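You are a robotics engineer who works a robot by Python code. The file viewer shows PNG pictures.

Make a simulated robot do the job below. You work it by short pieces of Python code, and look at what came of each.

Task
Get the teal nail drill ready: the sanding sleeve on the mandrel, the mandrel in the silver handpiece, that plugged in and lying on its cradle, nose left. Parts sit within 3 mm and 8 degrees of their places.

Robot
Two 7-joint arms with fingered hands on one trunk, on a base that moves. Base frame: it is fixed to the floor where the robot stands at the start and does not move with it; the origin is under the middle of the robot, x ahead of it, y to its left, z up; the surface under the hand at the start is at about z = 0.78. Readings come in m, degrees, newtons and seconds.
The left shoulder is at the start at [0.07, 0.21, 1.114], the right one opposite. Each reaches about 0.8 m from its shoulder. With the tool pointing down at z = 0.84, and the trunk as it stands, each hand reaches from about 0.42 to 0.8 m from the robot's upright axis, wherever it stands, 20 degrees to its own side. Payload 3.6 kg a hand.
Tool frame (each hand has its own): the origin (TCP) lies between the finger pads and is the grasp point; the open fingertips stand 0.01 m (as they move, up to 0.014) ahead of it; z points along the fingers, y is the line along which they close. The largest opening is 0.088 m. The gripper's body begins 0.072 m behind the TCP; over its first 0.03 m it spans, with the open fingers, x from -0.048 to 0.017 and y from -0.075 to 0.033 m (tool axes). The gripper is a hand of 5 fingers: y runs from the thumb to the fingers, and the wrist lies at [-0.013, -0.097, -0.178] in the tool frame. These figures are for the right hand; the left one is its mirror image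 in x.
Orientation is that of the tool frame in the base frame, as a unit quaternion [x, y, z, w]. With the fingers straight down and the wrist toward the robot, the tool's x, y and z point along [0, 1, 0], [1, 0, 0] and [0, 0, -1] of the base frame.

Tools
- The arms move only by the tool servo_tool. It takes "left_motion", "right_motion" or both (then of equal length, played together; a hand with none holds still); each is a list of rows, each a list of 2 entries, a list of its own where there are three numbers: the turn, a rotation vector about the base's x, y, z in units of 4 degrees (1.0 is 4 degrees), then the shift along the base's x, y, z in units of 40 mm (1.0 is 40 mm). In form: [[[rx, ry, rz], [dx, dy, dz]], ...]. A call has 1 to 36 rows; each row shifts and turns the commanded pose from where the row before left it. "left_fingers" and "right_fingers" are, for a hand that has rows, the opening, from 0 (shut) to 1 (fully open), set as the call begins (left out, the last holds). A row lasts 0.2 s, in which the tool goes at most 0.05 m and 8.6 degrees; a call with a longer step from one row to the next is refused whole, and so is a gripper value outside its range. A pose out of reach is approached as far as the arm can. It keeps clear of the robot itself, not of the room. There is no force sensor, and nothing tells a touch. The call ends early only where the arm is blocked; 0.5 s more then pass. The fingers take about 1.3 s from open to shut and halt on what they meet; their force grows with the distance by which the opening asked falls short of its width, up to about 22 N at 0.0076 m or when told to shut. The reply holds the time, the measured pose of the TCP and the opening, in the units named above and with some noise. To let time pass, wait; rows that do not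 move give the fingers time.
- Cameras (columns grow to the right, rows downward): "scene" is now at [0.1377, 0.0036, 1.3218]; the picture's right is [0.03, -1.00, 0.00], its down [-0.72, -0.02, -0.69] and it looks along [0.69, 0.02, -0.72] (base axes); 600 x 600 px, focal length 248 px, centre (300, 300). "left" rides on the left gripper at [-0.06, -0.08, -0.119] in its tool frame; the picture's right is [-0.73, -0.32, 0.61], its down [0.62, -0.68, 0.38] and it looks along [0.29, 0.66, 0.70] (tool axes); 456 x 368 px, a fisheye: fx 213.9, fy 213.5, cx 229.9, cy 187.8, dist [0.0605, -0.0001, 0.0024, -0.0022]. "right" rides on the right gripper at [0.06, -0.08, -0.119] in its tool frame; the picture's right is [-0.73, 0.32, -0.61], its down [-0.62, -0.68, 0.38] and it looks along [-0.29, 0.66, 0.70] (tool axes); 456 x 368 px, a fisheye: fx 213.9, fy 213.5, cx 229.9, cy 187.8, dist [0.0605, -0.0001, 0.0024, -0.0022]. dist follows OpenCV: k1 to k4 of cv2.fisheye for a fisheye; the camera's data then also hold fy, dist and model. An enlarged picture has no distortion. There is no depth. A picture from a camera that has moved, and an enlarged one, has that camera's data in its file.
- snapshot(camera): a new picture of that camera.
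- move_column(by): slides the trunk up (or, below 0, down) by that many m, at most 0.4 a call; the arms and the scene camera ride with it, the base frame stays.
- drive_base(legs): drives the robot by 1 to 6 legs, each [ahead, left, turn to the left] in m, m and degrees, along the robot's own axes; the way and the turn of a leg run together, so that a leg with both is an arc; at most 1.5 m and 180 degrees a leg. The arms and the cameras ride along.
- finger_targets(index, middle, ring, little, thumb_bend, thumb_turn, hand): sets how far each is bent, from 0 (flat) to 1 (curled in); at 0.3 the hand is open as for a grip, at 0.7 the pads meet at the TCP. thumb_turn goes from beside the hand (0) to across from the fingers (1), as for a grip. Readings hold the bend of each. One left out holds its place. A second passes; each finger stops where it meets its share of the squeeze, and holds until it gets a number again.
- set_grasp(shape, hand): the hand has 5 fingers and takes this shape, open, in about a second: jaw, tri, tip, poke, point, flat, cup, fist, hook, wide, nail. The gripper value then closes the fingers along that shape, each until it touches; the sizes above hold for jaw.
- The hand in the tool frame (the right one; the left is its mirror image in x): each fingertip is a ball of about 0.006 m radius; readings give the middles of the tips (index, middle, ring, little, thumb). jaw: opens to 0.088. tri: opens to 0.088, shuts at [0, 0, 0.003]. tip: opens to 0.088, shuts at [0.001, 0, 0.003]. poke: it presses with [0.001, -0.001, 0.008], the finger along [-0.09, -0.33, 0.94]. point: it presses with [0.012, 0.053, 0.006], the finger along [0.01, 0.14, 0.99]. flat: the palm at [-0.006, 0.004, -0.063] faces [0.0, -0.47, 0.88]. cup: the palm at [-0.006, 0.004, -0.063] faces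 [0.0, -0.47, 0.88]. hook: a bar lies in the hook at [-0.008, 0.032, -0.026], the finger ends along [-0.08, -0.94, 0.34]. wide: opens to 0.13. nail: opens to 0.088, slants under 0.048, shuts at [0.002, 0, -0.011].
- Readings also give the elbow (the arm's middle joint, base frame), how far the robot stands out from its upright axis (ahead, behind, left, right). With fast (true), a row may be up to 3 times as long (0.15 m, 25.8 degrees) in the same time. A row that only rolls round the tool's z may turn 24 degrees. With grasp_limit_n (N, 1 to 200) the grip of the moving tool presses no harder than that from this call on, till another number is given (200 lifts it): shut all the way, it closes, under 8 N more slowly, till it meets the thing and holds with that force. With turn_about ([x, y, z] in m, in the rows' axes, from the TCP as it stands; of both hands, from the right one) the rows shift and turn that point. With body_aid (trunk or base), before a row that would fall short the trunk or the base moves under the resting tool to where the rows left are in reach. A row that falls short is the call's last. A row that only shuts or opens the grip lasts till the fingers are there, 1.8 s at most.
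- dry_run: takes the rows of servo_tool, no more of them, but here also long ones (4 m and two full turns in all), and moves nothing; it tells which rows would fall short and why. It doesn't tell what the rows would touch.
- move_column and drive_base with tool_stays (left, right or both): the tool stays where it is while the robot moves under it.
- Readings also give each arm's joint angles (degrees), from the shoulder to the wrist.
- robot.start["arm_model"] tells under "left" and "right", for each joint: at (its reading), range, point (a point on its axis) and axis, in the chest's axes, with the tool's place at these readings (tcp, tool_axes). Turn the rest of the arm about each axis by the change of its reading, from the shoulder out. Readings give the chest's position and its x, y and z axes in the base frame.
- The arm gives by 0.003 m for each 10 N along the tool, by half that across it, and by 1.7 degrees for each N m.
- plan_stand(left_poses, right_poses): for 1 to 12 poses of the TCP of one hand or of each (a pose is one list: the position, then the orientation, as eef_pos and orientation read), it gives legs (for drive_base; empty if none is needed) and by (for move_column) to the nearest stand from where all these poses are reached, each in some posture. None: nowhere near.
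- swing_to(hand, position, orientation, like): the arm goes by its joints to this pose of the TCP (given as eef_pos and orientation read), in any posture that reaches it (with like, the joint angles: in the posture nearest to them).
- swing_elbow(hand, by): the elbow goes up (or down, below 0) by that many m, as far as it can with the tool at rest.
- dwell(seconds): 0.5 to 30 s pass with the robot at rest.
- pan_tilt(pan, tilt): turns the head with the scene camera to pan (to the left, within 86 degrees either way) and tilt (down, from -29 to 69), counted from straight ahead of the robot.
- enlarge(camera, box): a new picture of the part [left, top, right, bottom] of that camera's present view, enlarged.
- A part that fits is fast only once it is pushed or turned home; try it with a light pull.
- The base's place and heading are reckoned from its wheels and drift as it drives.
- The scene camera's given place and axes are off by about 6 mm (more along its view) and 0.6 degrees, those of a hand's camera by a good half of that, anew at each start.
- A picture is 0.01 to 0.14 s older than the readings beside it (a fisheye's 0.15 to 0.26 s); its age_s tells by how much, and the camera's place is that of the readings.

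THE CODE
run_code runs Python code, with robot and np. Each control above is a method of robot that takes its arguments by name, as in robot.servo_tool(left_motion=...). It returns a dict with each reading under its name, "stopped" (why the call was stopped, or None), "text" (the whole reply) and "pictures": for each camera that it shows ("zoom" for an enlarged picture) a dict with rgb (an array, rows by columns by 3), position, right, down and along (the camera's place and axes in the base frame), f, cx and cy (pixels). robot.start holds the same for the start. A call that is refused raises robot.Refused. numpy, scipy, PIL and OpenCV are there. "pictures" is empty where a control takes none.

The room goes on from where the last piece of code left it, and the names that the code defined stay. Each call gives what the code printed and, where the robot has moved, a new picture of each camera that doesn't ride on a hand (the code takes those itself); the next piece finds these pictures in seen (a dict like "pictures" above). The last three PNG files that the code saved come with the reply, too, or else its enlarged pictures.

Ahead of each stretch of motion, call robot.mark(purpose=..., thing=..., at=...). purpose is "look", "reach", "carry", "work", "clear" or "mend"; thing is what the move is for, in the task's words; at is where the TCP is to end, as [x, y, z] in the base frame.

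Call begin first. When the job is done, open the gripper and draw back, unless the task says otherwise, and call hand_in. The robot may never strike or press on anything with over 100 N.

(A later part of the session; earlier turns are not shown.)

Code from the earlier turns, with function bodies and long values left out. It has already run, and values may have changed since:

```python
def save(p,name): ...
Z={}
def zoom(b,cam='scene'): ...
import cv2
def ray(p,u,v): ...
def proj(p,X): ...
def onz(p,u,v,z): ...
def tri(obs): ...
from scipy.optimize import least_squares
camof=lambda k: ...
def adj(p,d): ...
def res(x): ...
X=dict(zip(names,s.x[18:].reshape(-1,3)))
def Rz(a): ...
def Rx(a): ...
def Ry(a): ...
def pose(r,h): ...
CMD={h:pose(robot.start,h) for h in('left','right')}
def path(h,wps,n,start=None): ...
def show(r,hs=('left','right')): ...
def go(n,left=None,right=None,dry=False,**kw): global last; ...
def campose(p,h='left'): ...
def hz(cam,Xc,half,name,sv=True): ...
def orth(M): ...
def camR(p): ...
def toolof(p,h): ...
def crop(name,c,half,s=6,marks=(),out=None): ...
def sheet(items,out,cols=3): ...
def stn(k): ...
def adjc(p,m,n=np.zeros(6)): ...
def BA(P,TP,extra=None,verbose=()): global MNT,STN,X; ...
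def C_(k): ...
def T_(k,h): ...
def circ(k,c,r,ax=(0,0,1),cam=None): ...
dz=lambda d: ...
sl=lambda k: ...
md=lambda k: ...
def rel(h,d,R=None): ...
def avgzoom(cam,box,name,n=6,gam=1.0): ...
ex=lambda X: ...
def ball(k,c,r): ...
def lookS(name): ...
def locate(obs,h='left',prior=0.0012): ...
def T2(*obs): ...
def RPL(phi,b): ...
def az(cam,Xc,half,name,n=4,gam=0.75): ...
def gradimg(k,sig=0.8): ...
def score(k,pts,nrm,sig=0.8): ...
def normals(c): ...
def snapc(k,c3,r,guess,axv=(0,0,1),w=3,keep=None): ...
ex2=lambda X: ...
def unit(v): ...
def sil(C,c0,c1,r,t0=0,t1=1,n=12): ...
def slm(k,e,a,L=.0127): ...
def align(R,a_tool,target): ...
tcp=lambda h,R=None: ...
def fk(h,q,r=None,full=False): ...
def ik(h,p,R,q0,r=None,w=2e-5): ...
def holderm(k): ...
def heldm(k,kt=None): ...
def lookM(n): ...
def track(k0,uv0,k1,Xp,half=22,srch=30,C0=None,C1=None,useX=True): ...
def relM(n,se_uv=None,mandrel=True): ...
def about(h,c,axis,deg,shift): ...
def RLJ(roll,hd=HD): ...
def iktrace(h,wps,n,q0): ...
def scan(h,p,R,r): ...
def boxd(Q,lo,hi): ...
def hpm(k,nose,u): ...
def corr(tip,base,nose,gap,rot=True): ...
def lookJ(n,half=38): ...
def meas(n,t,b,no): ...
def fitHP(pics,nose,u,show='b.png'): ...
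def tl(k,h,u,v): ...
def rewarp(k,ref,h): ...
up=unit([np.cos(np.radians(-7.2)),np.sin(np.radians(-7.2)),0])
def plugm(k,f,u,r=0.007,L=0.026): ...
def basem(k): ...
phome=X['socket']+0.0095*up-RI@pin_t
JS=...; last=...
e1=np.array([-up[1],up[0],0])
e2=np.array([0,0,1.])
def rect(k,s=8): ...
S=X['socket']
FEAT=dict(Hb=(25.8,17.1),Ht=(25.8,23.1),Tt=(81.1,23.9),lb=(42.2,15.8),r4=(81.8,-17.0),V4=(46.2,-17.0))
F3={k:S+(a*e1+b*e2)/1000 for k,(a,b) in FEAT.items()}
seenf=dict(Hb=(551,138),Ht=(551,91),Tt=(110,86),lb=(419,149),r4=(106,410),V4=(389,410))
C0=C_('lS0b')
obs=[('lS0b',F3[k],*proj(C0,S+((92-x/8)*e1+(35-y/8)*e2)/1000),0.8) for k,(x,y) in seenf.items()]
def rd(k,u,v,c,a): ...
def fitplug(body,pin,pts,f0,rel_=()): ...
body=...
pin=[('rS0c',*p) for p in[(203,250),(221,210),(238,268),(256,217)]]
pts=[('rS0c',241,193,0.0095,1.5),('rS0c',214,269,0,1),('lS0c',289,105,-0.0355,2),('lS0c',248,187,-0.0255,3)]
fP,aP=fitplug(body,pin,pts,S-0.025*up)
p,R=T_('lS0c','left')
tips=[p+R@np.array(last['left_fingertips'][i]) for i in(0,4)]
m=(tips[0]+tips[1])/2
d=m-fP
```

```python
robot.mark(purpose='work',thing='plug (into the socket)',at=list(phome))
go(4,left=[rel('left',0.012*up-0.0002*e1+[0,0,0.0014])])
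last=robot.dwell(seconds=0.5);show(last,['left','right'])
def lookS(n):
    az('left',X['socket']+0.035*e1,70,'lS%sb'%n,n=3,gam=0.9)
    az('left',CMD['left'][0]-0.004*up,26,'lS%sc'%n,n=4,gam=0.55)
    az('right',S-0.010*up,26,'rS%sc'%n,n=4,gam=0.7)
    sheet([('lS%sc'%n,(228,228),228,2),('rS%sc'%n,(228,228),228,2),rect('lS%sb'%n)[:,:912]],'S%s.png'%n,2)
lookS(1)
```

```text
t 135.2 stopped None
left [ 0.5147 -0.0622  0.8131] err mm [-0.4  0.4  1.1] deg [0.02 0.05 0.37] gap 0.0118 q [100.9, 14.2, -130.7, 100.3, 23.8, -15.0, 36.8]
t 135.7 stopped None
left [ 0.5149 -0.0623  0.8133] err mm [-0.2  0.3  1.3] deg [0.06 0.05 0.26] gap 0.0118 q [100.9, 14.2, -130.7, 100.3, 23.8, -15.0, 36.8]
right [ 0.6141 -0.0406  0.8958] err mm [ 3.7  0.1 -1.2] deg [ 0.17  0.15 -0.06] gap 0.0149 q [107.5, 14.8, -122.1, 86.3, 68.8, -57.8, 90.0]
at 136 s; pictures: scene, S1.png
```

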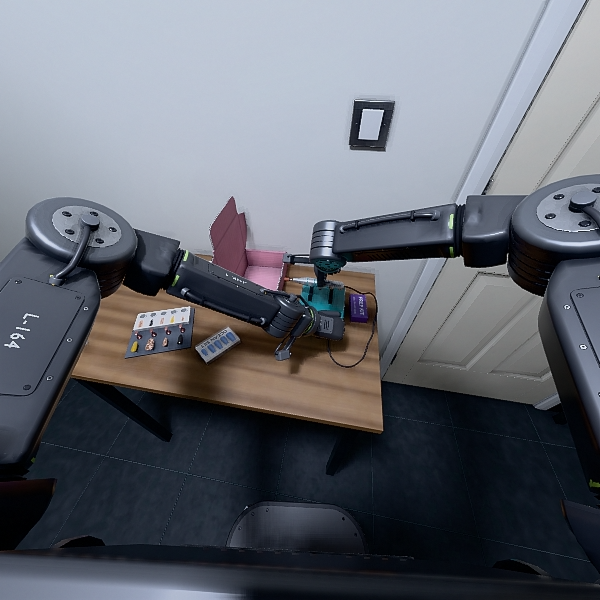

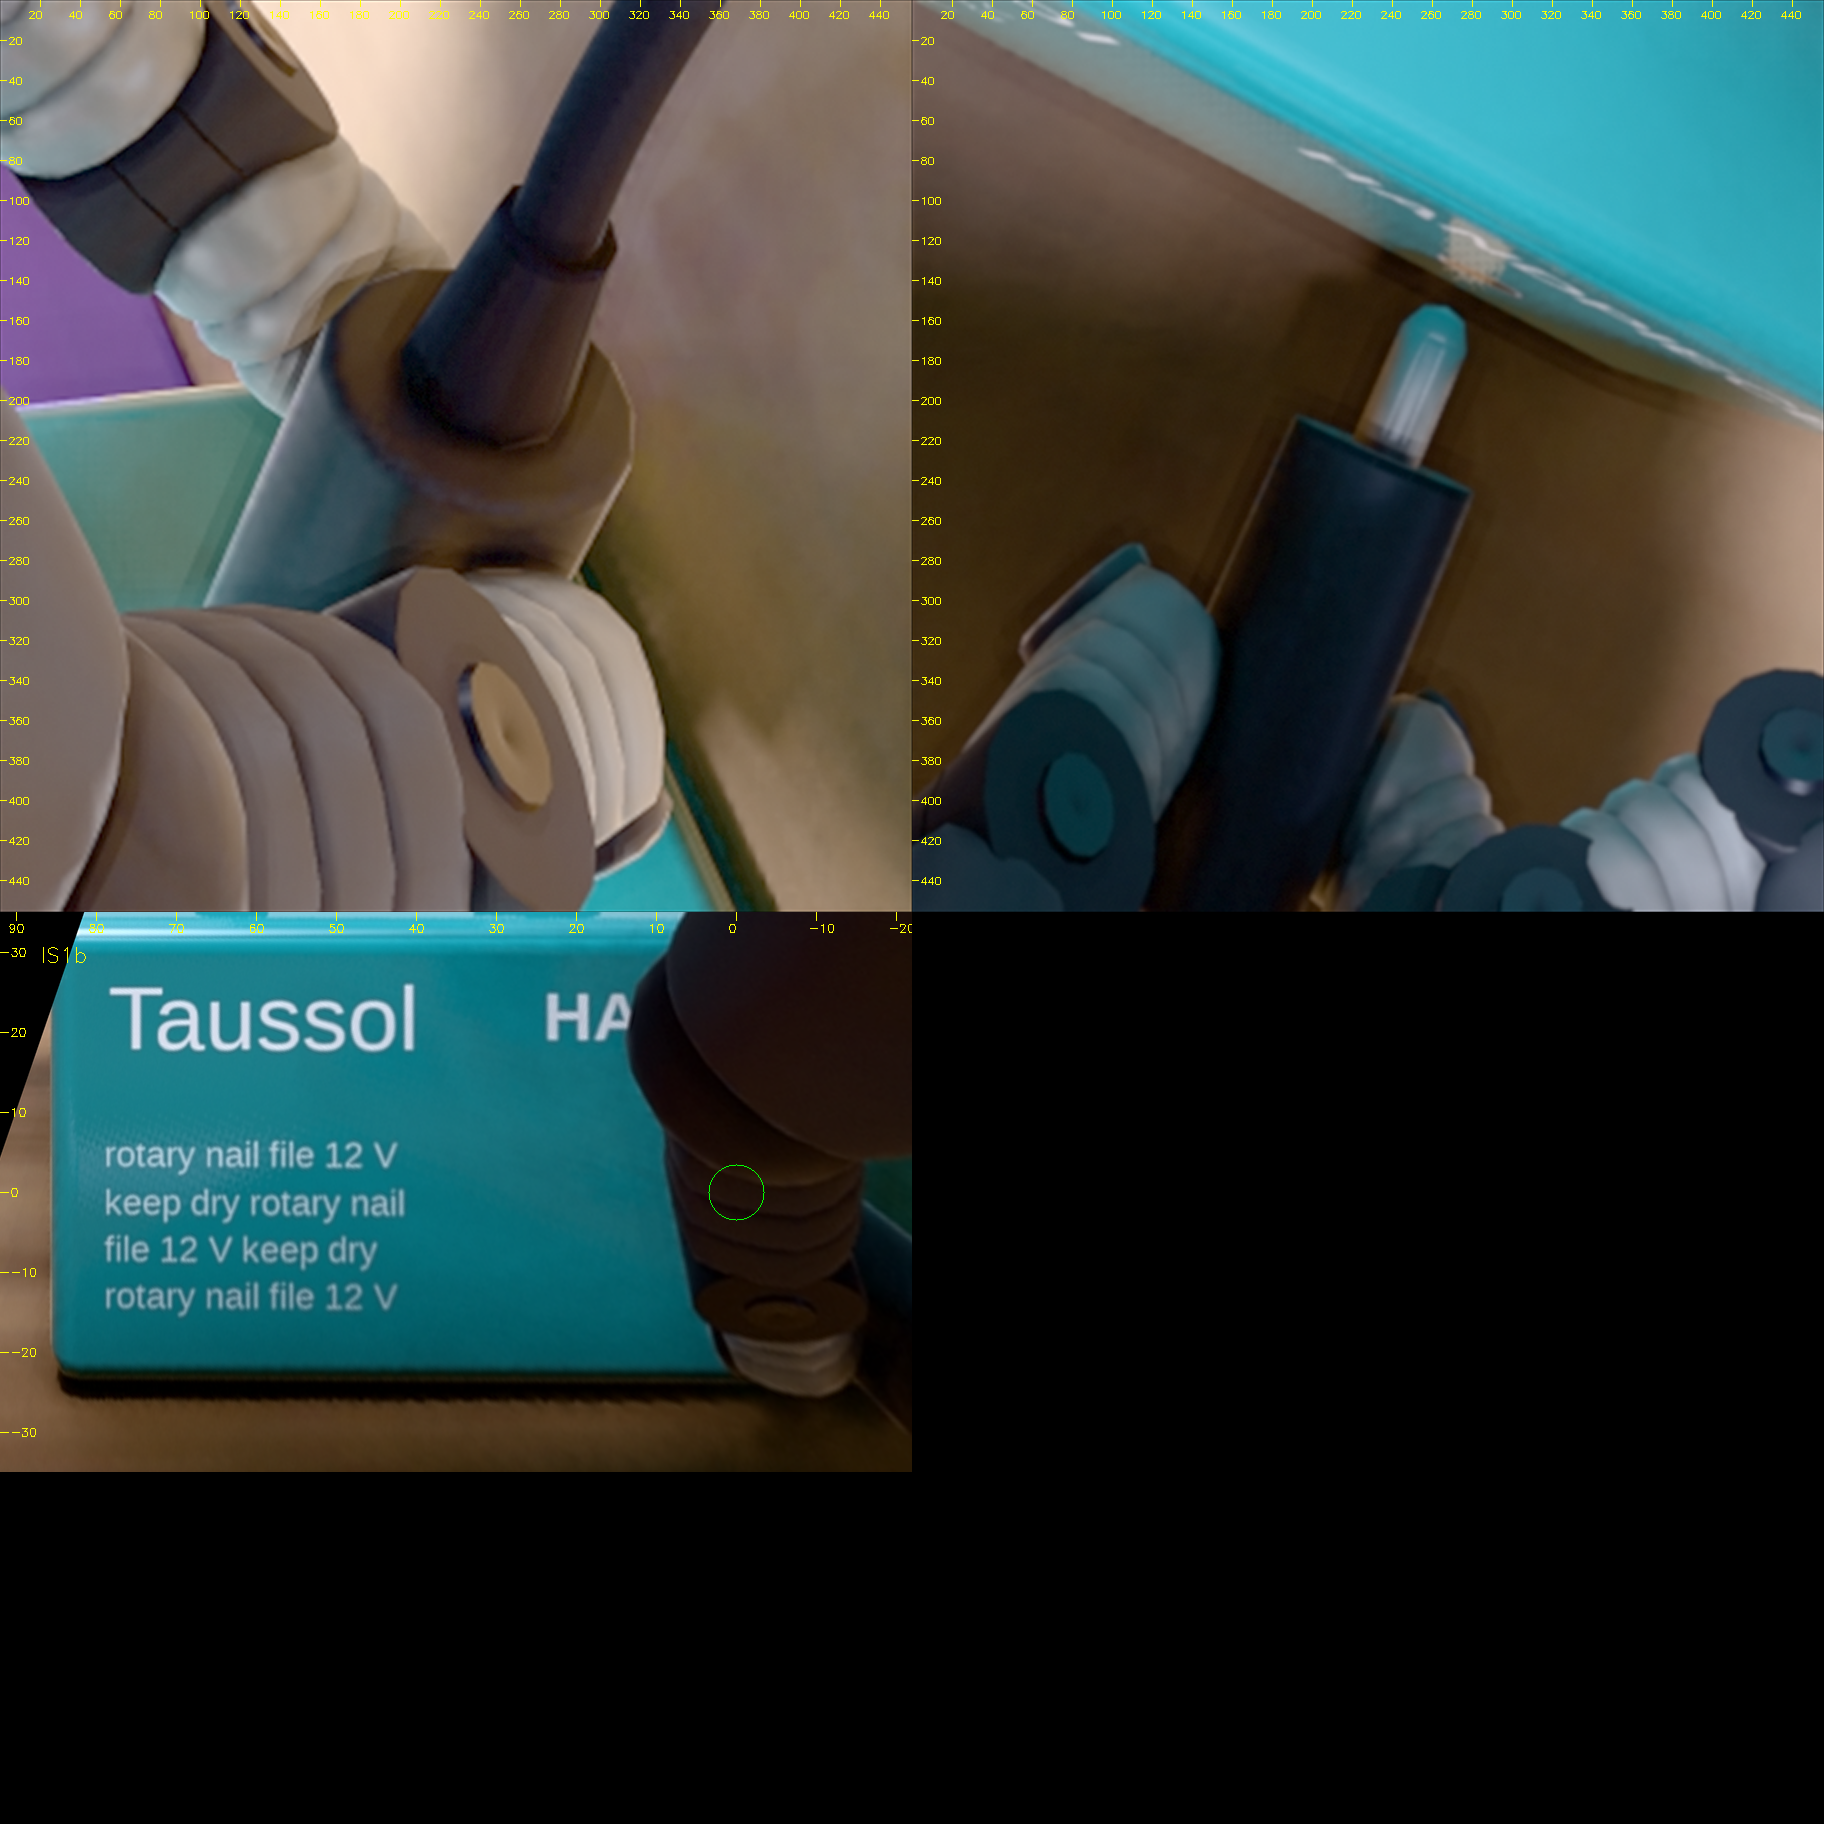

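```python
def locface(k,seenf):
    STN.pop(stn(k),None);C0=C_(k)
    locate([(k,F3[n],*proj(C0,S+((92-x/8)*e1+(35-y/8)*e2)/1000),0.8) for n,(x,y) in seenf.items()],prior=0.002)
locface('lS1b',dict(Hb=(546,128),Ht=(546,81),Tt=(110,76),lb=(415,138),r4=(105,397),V4=(389,397)))
print(stn('rS1c'),stn('rS0c'),proj(C_('rS1c'),S))
rw=rewarp('rS0c','rS1c','right');Z['tmp']=dict(rgb=rw)
sheet([('rS1c',(270,165),60,7),('tmp',(270,165),60,7)],'f.png',2)
```

```text
station [-1.8  3.1 -1. ] res [ 0.1 -0.2 -0.1 -0.1 -0.7  0.  -0.  -1.3  0.2 -0.1  0.9  1.8]
('right', np.float64(0.5429), np.float64(0.029), np.float64(1.0149)) ('right', np.float64(0.543), np.float64(0.029), np.float64(1.0149)) [281.8802 128.2555]
at 136 s; pictures: f.png
```

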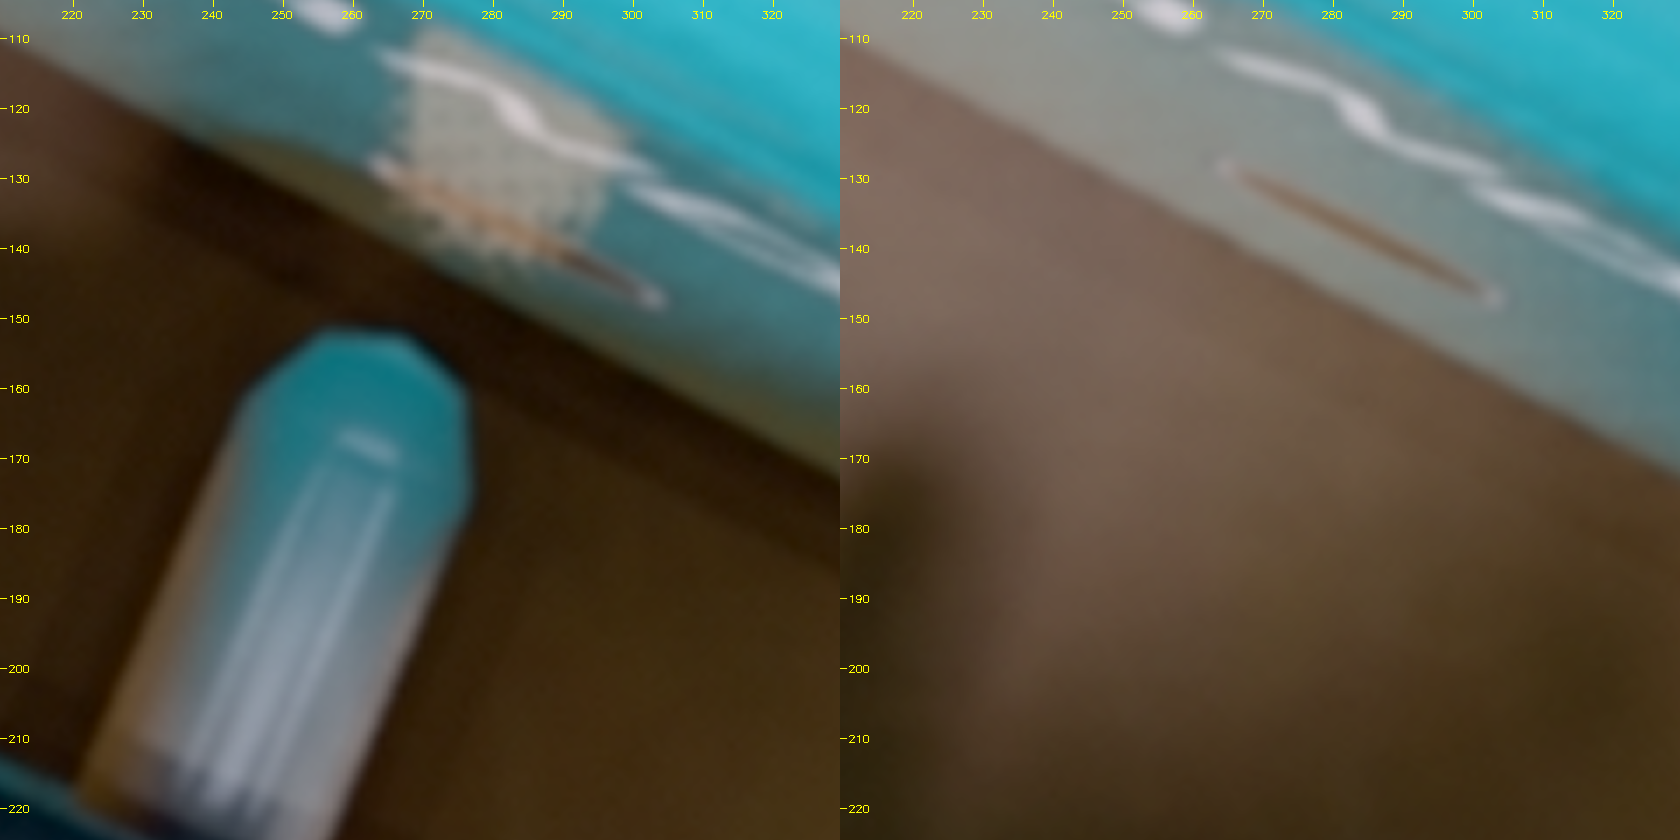

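```python
STN[stn('rS1c')]=STN[stn('rS0c')].copy();print(proj(C_('rS1c'),S))
body=[('lS1c',*p) for p in[(103,301),(131,231),(160,166),(285,289),(314,236)]]+[('rS1c',*p) for p in[(192,210),(170,257),(148,305),(278,247),(259,291),(238,342)]]
pin=[('rS1c',*p) for p in[(222,212),(244,162),(257.5,224),(277.5,175)]]
pts=[('rS1c',266,153,0.0105,1.5),('rS1c',235.5,227,0,1),('lS1c',281,113,-0.0355,2),('lS1c',240,195,-0.0255,3)]
fP1,aP1=fitplug(body,pin,pts,S-0.013*up)
def axl(k,c,a,t0,t1):return np.array([proj(C_(k),c+a*t) for t in np.linspace(t0,t1,10)])
sheet([(k,(250,220),150,3,plugm(k,f,a,0.0071,0.025)[:2]+[axl(k,f,a,-0.02,(S-f)@up),circ(k,S,0.0035,up),axl(k,S,up,-0.04,0),axl(k,S,e1,-0.03,0.03)]) for k,f,a in(('rS0c',fP,aP),('rS1c',fP1,aP1))],'g.png',2)
```

```text
[283.3245 137.294 ]
tip rel socket: along -3.1 left 1.3 up -0.1 mm; yaw 1.7 pitch(up) 1.5 sd [0.1  0.12 0.23 0.32 0.56 0.03 0.05] [0.29 0.33] 
res [-0.7  2.3  2.4  2.   1.9 -1.3 -0.9 -1.2 -0.5 -1.5 -1.3 -0.1  0.5  1.2 -0.2  2.3 -2.5 -1.   2.  -0.9  1.   0.5 -1.3  1.9  2.2]
at 136 s; pictures: g.png
```

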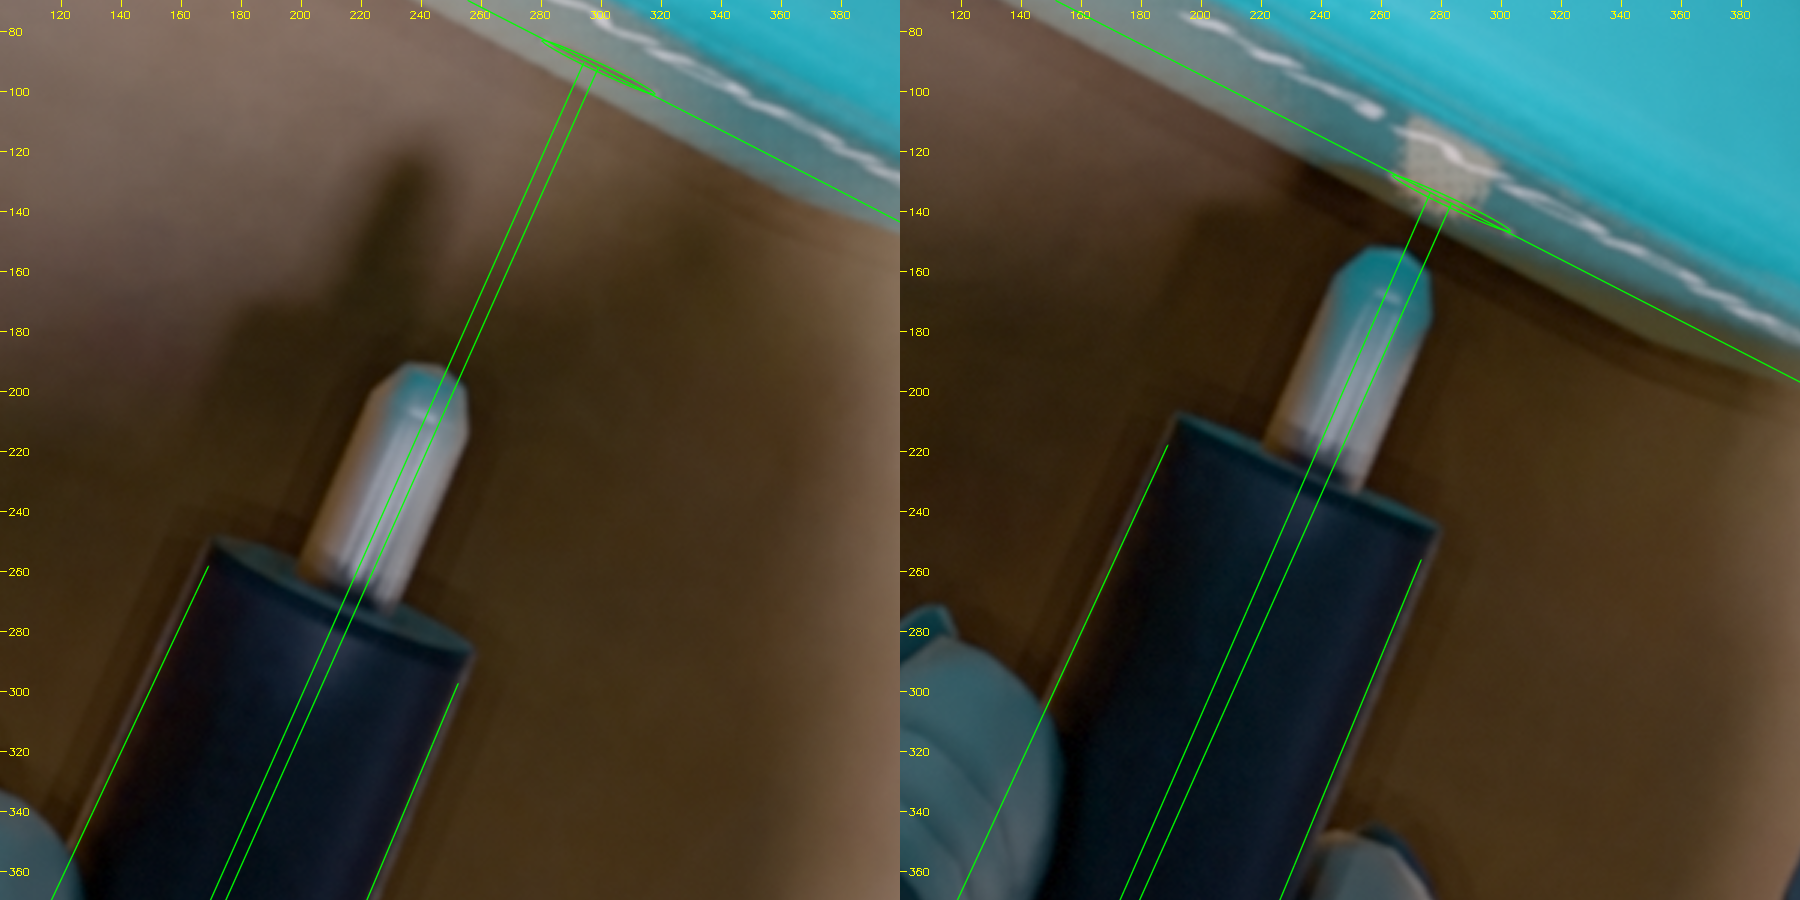

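```python
go(4,left=[rel('left',0.0015*up-0.0015*e1),rel('left',0.0045*up-0.0016*e1)])
last=robot.dwell(seconds=0.5);show(last,['left'])
lookS(2)
STN[stn('rS2c')]=STN[stn('rS0c')].copy()
sheet([('rS2c',(250,190),110,4,[circ('rS2c',S,0.0035,up),axl('rS2c',S,up,-0.04,0)]),('lS2c',(228,228),220,2)],'S2.png',2)
```

```text
t 136.8 stopped None
left [ 0.5184 -0.0644  0.8112] err mm [-1.   0.4 -0.8] deg [0.06 0.05 0.26] gap 0.0118 q [100.9, 13.5, -130.8, 99.4, 24.2, -14.5, 36.8]
t 137.3 stopped None
left [ 0.5186 -0.0641  0.8114] err mm [-0.8  0.7 -0.6] deg [0.06 0.05 0.26] gap 0.0119 q [101.0, 13.6, -130.9, 99.4, 24.2, -14.5, 36.8]
at 137 s; pictures: scene, S2.png
```

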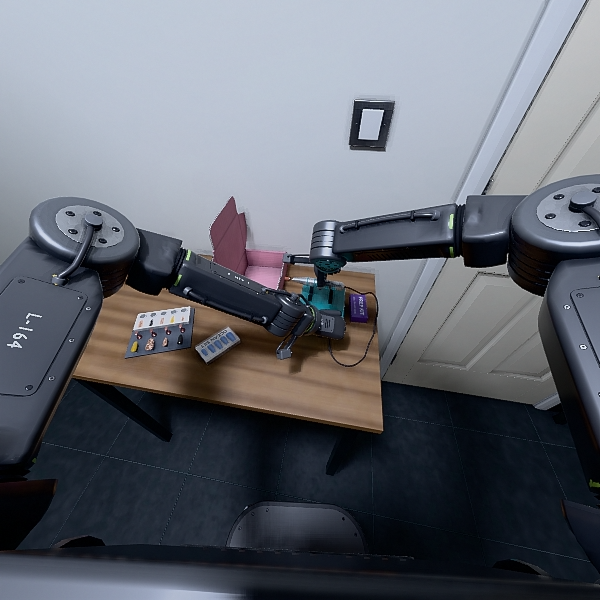

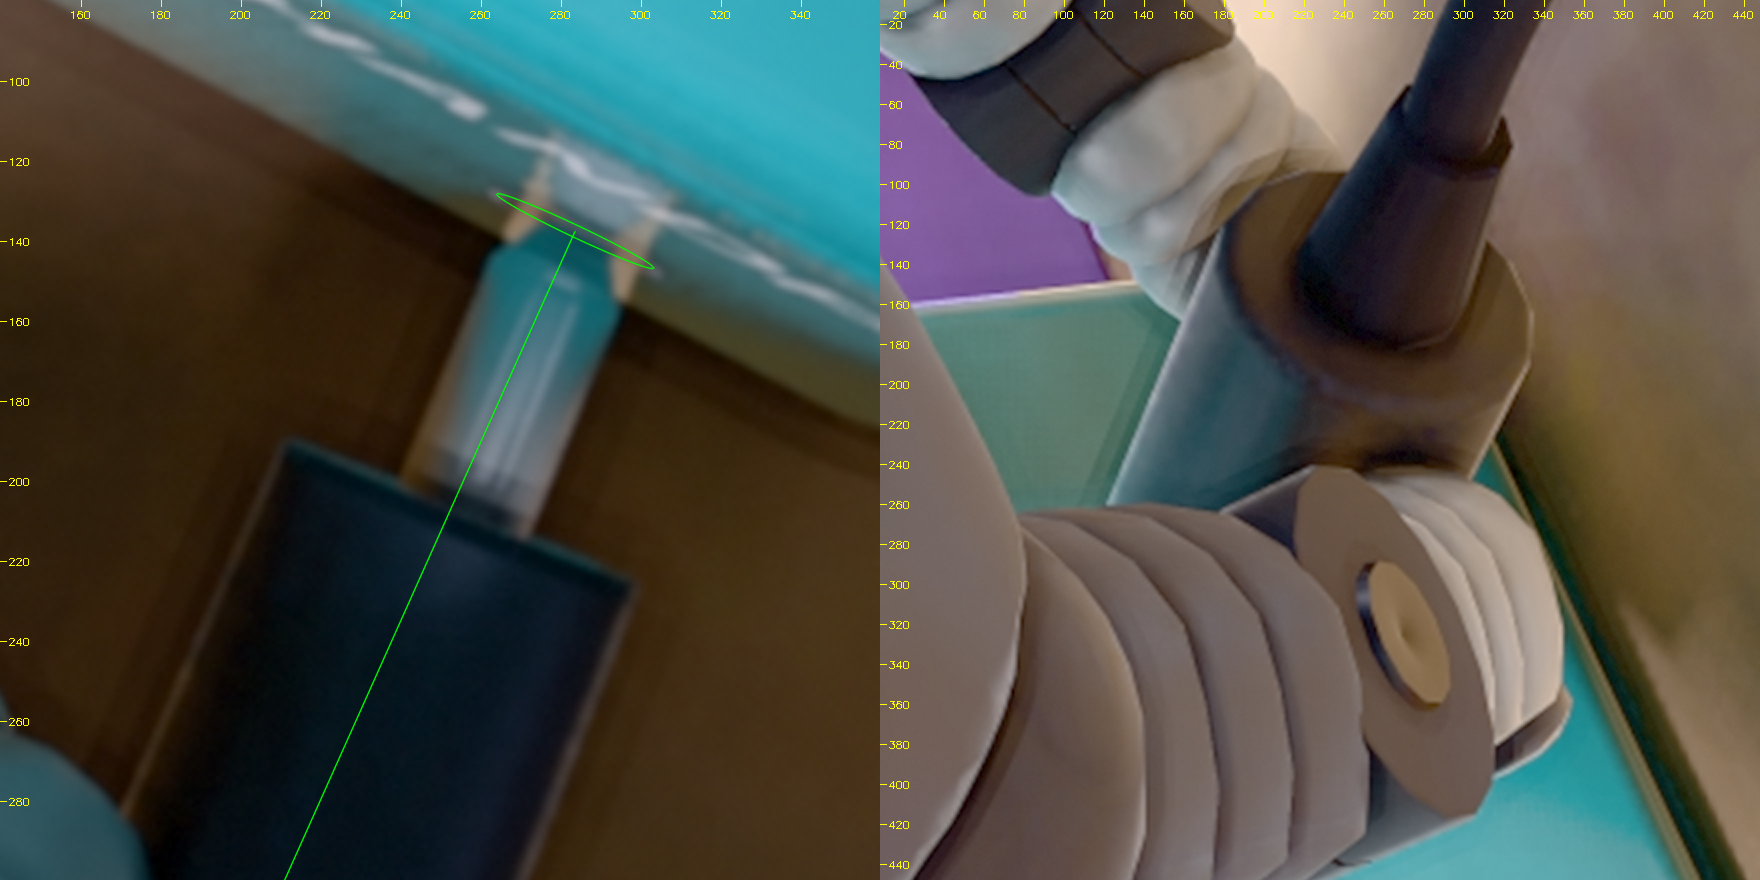

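```python
def lookS2(n):
    az('left',CMD['left'][0]-0.004*up,26,'lS%sc'%n,n=2,gam=0.55)
    az('right',S-0.010*up,26,'rS%sc'%n,n=3,gam=0.7)
    k='rS%sc'%n;STN[stn(k)]=STN[stn('rS0c')].copy()
    sheet([(k,(250,190),150,3,[circ(k,S,0.0035,up),axl(k,S,up,-0.04,0)]),('lS%sc'%n,(228,228),225,2)],'S%s.png'%n,2)
go(3,left=[rel('left',0.0045*up)])
lookS2(3)
```

```text
t 138.5 stopped None
left [ 0.5226 -0.0646  0.8122] err mm [-1.3  0.8  0.2] deg [ 0.16  0.15 -0.07] gap 0.0119 q [101.3, 13.1, -131.5, 98.0, 24.7, -12.7, 36.5]
at 139 s; pictures: scene, S3.png
```

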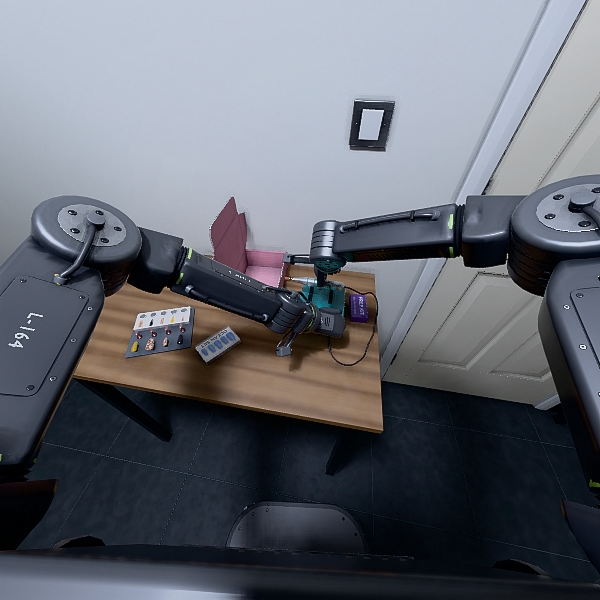

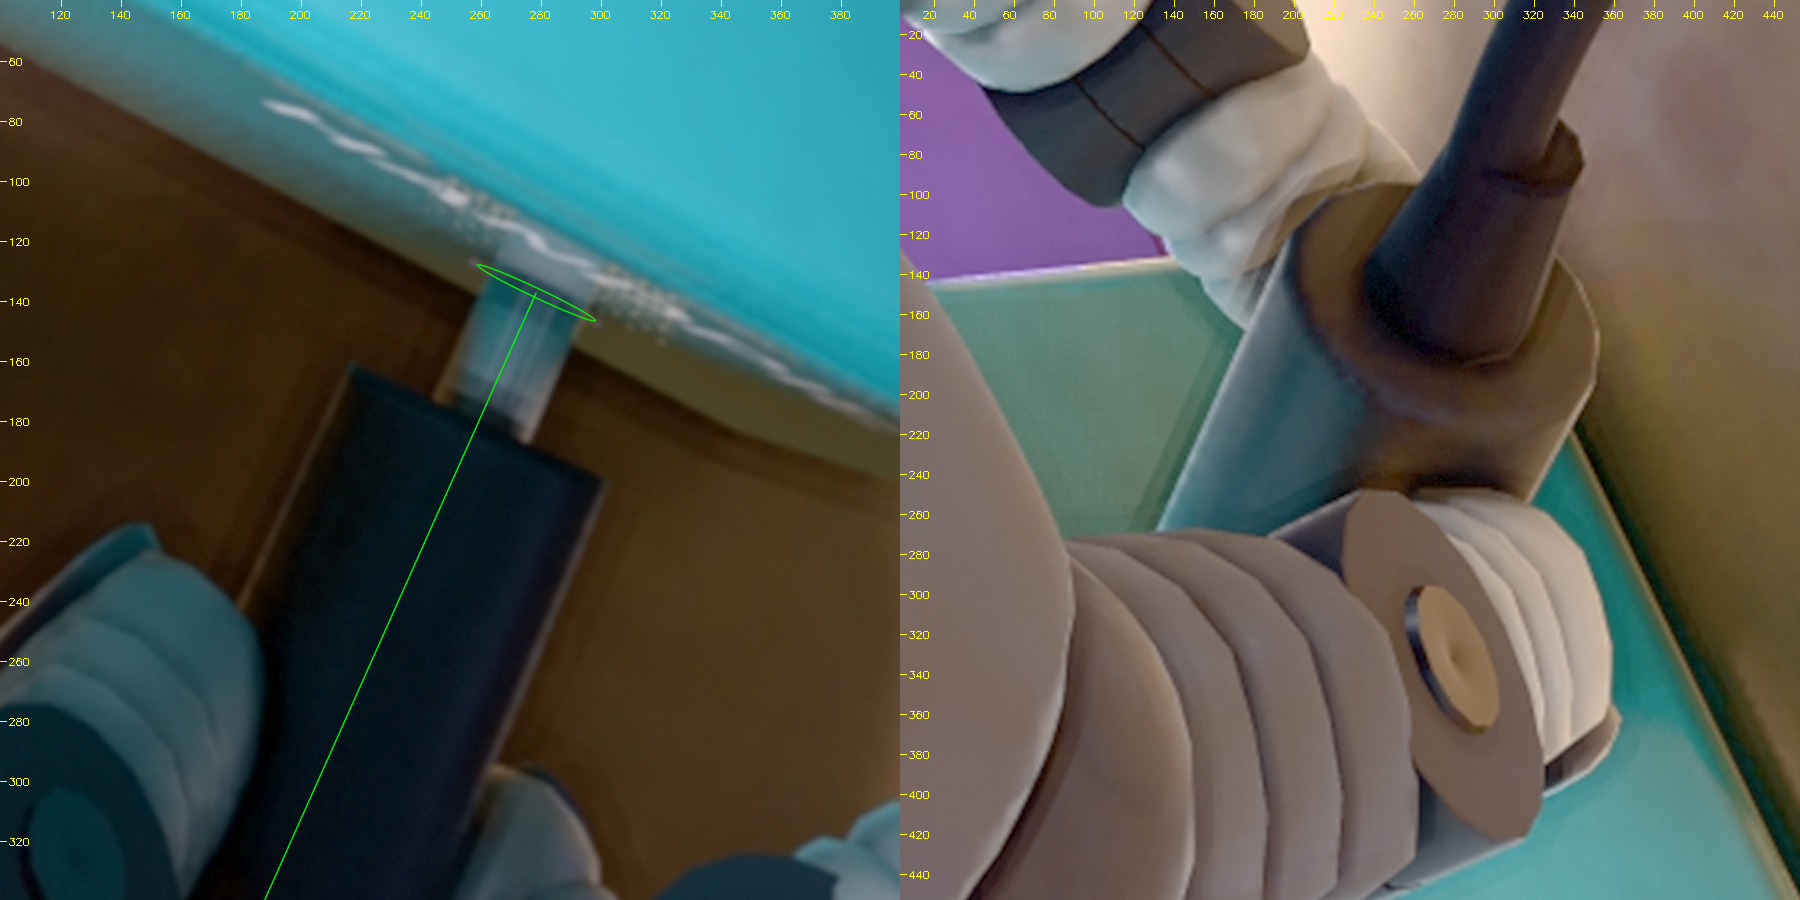

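```python
go(4,left=[rel('left',0.0075*up)])
lookS2(4)
```

```text
t 139.8 stopped None
left [ 0.5262 -0.0655  0.8128] err mm [-5.1  0.8  0.8] deg [ 0.16  0.15 -0.07] gap 0.0114 q [101.5, 12.2, -132.1, 96.5, 25.4, -11.4, 36.6]
at 140 s; pictures: scene, S4.png
```

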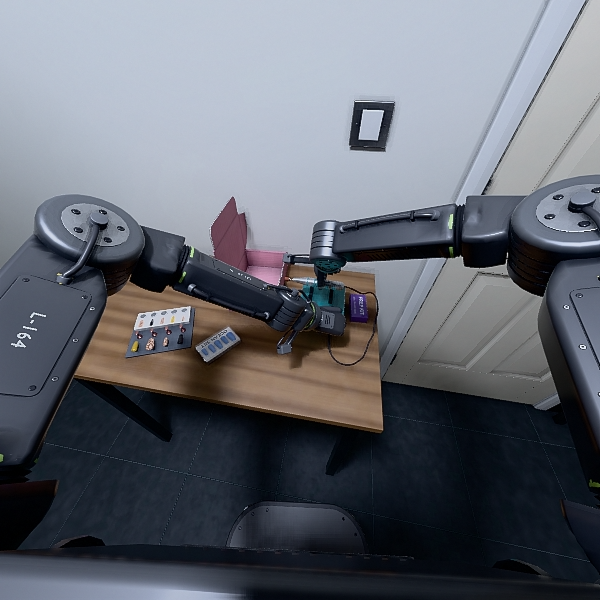

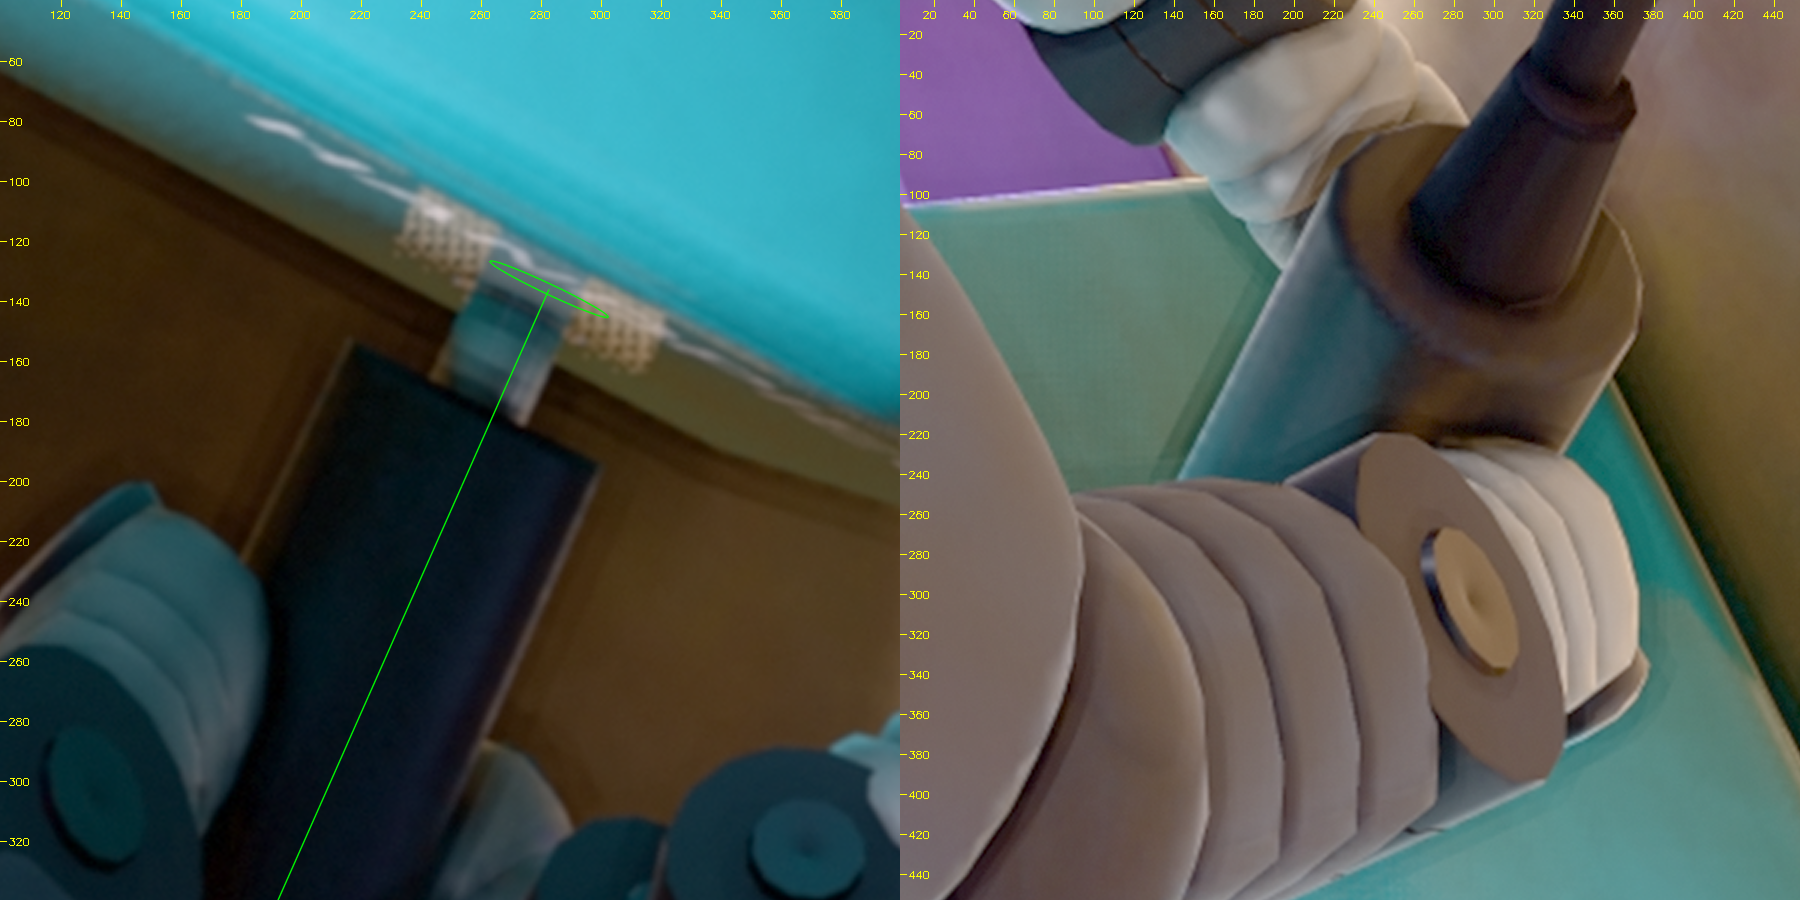

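```python
az('right',S-0.02*up,70,'rS4b',n=3,gam=0.7);az('left',X['socket']+0.035*e1,70,'lS4b',n=3,gam=0.9);az('scene',S,45,'sS4',n=3)
print(last['left_fingertips'],last['chest position'],last['chest axes'],last['robot x, y, heading'],pose(last,'right')[0])
sheet([('rS4b',(228,228),228,2),rect('lS4b')[:,:912],('lS4c',(228,228),228,2),('rS4c',(228,228),228,2)],'h.png',2)
crop('sS4',(300,300),300,2,out='i.png');None
```

```text
[[-0.0041, 0.0111, 0.0032], [0.0069, -0.0016, -0.049], [0.0211, -0.0038, -0.055], [0.031, -0.0054, -0.0589], [-0.0036, -0.0108, 0.0017]] [0.0016, -0.0004, 1.1129] [[1.0, 0.0, -0.0023], [0.0, 1.0, -0.0005], [0.0023, 0.0005, 1.0]] [-0.0015, 0.0008, -0.3] [ 0.6146 -0.0396  0.8953]
at 140 s; pictures: h.png, i.png
```

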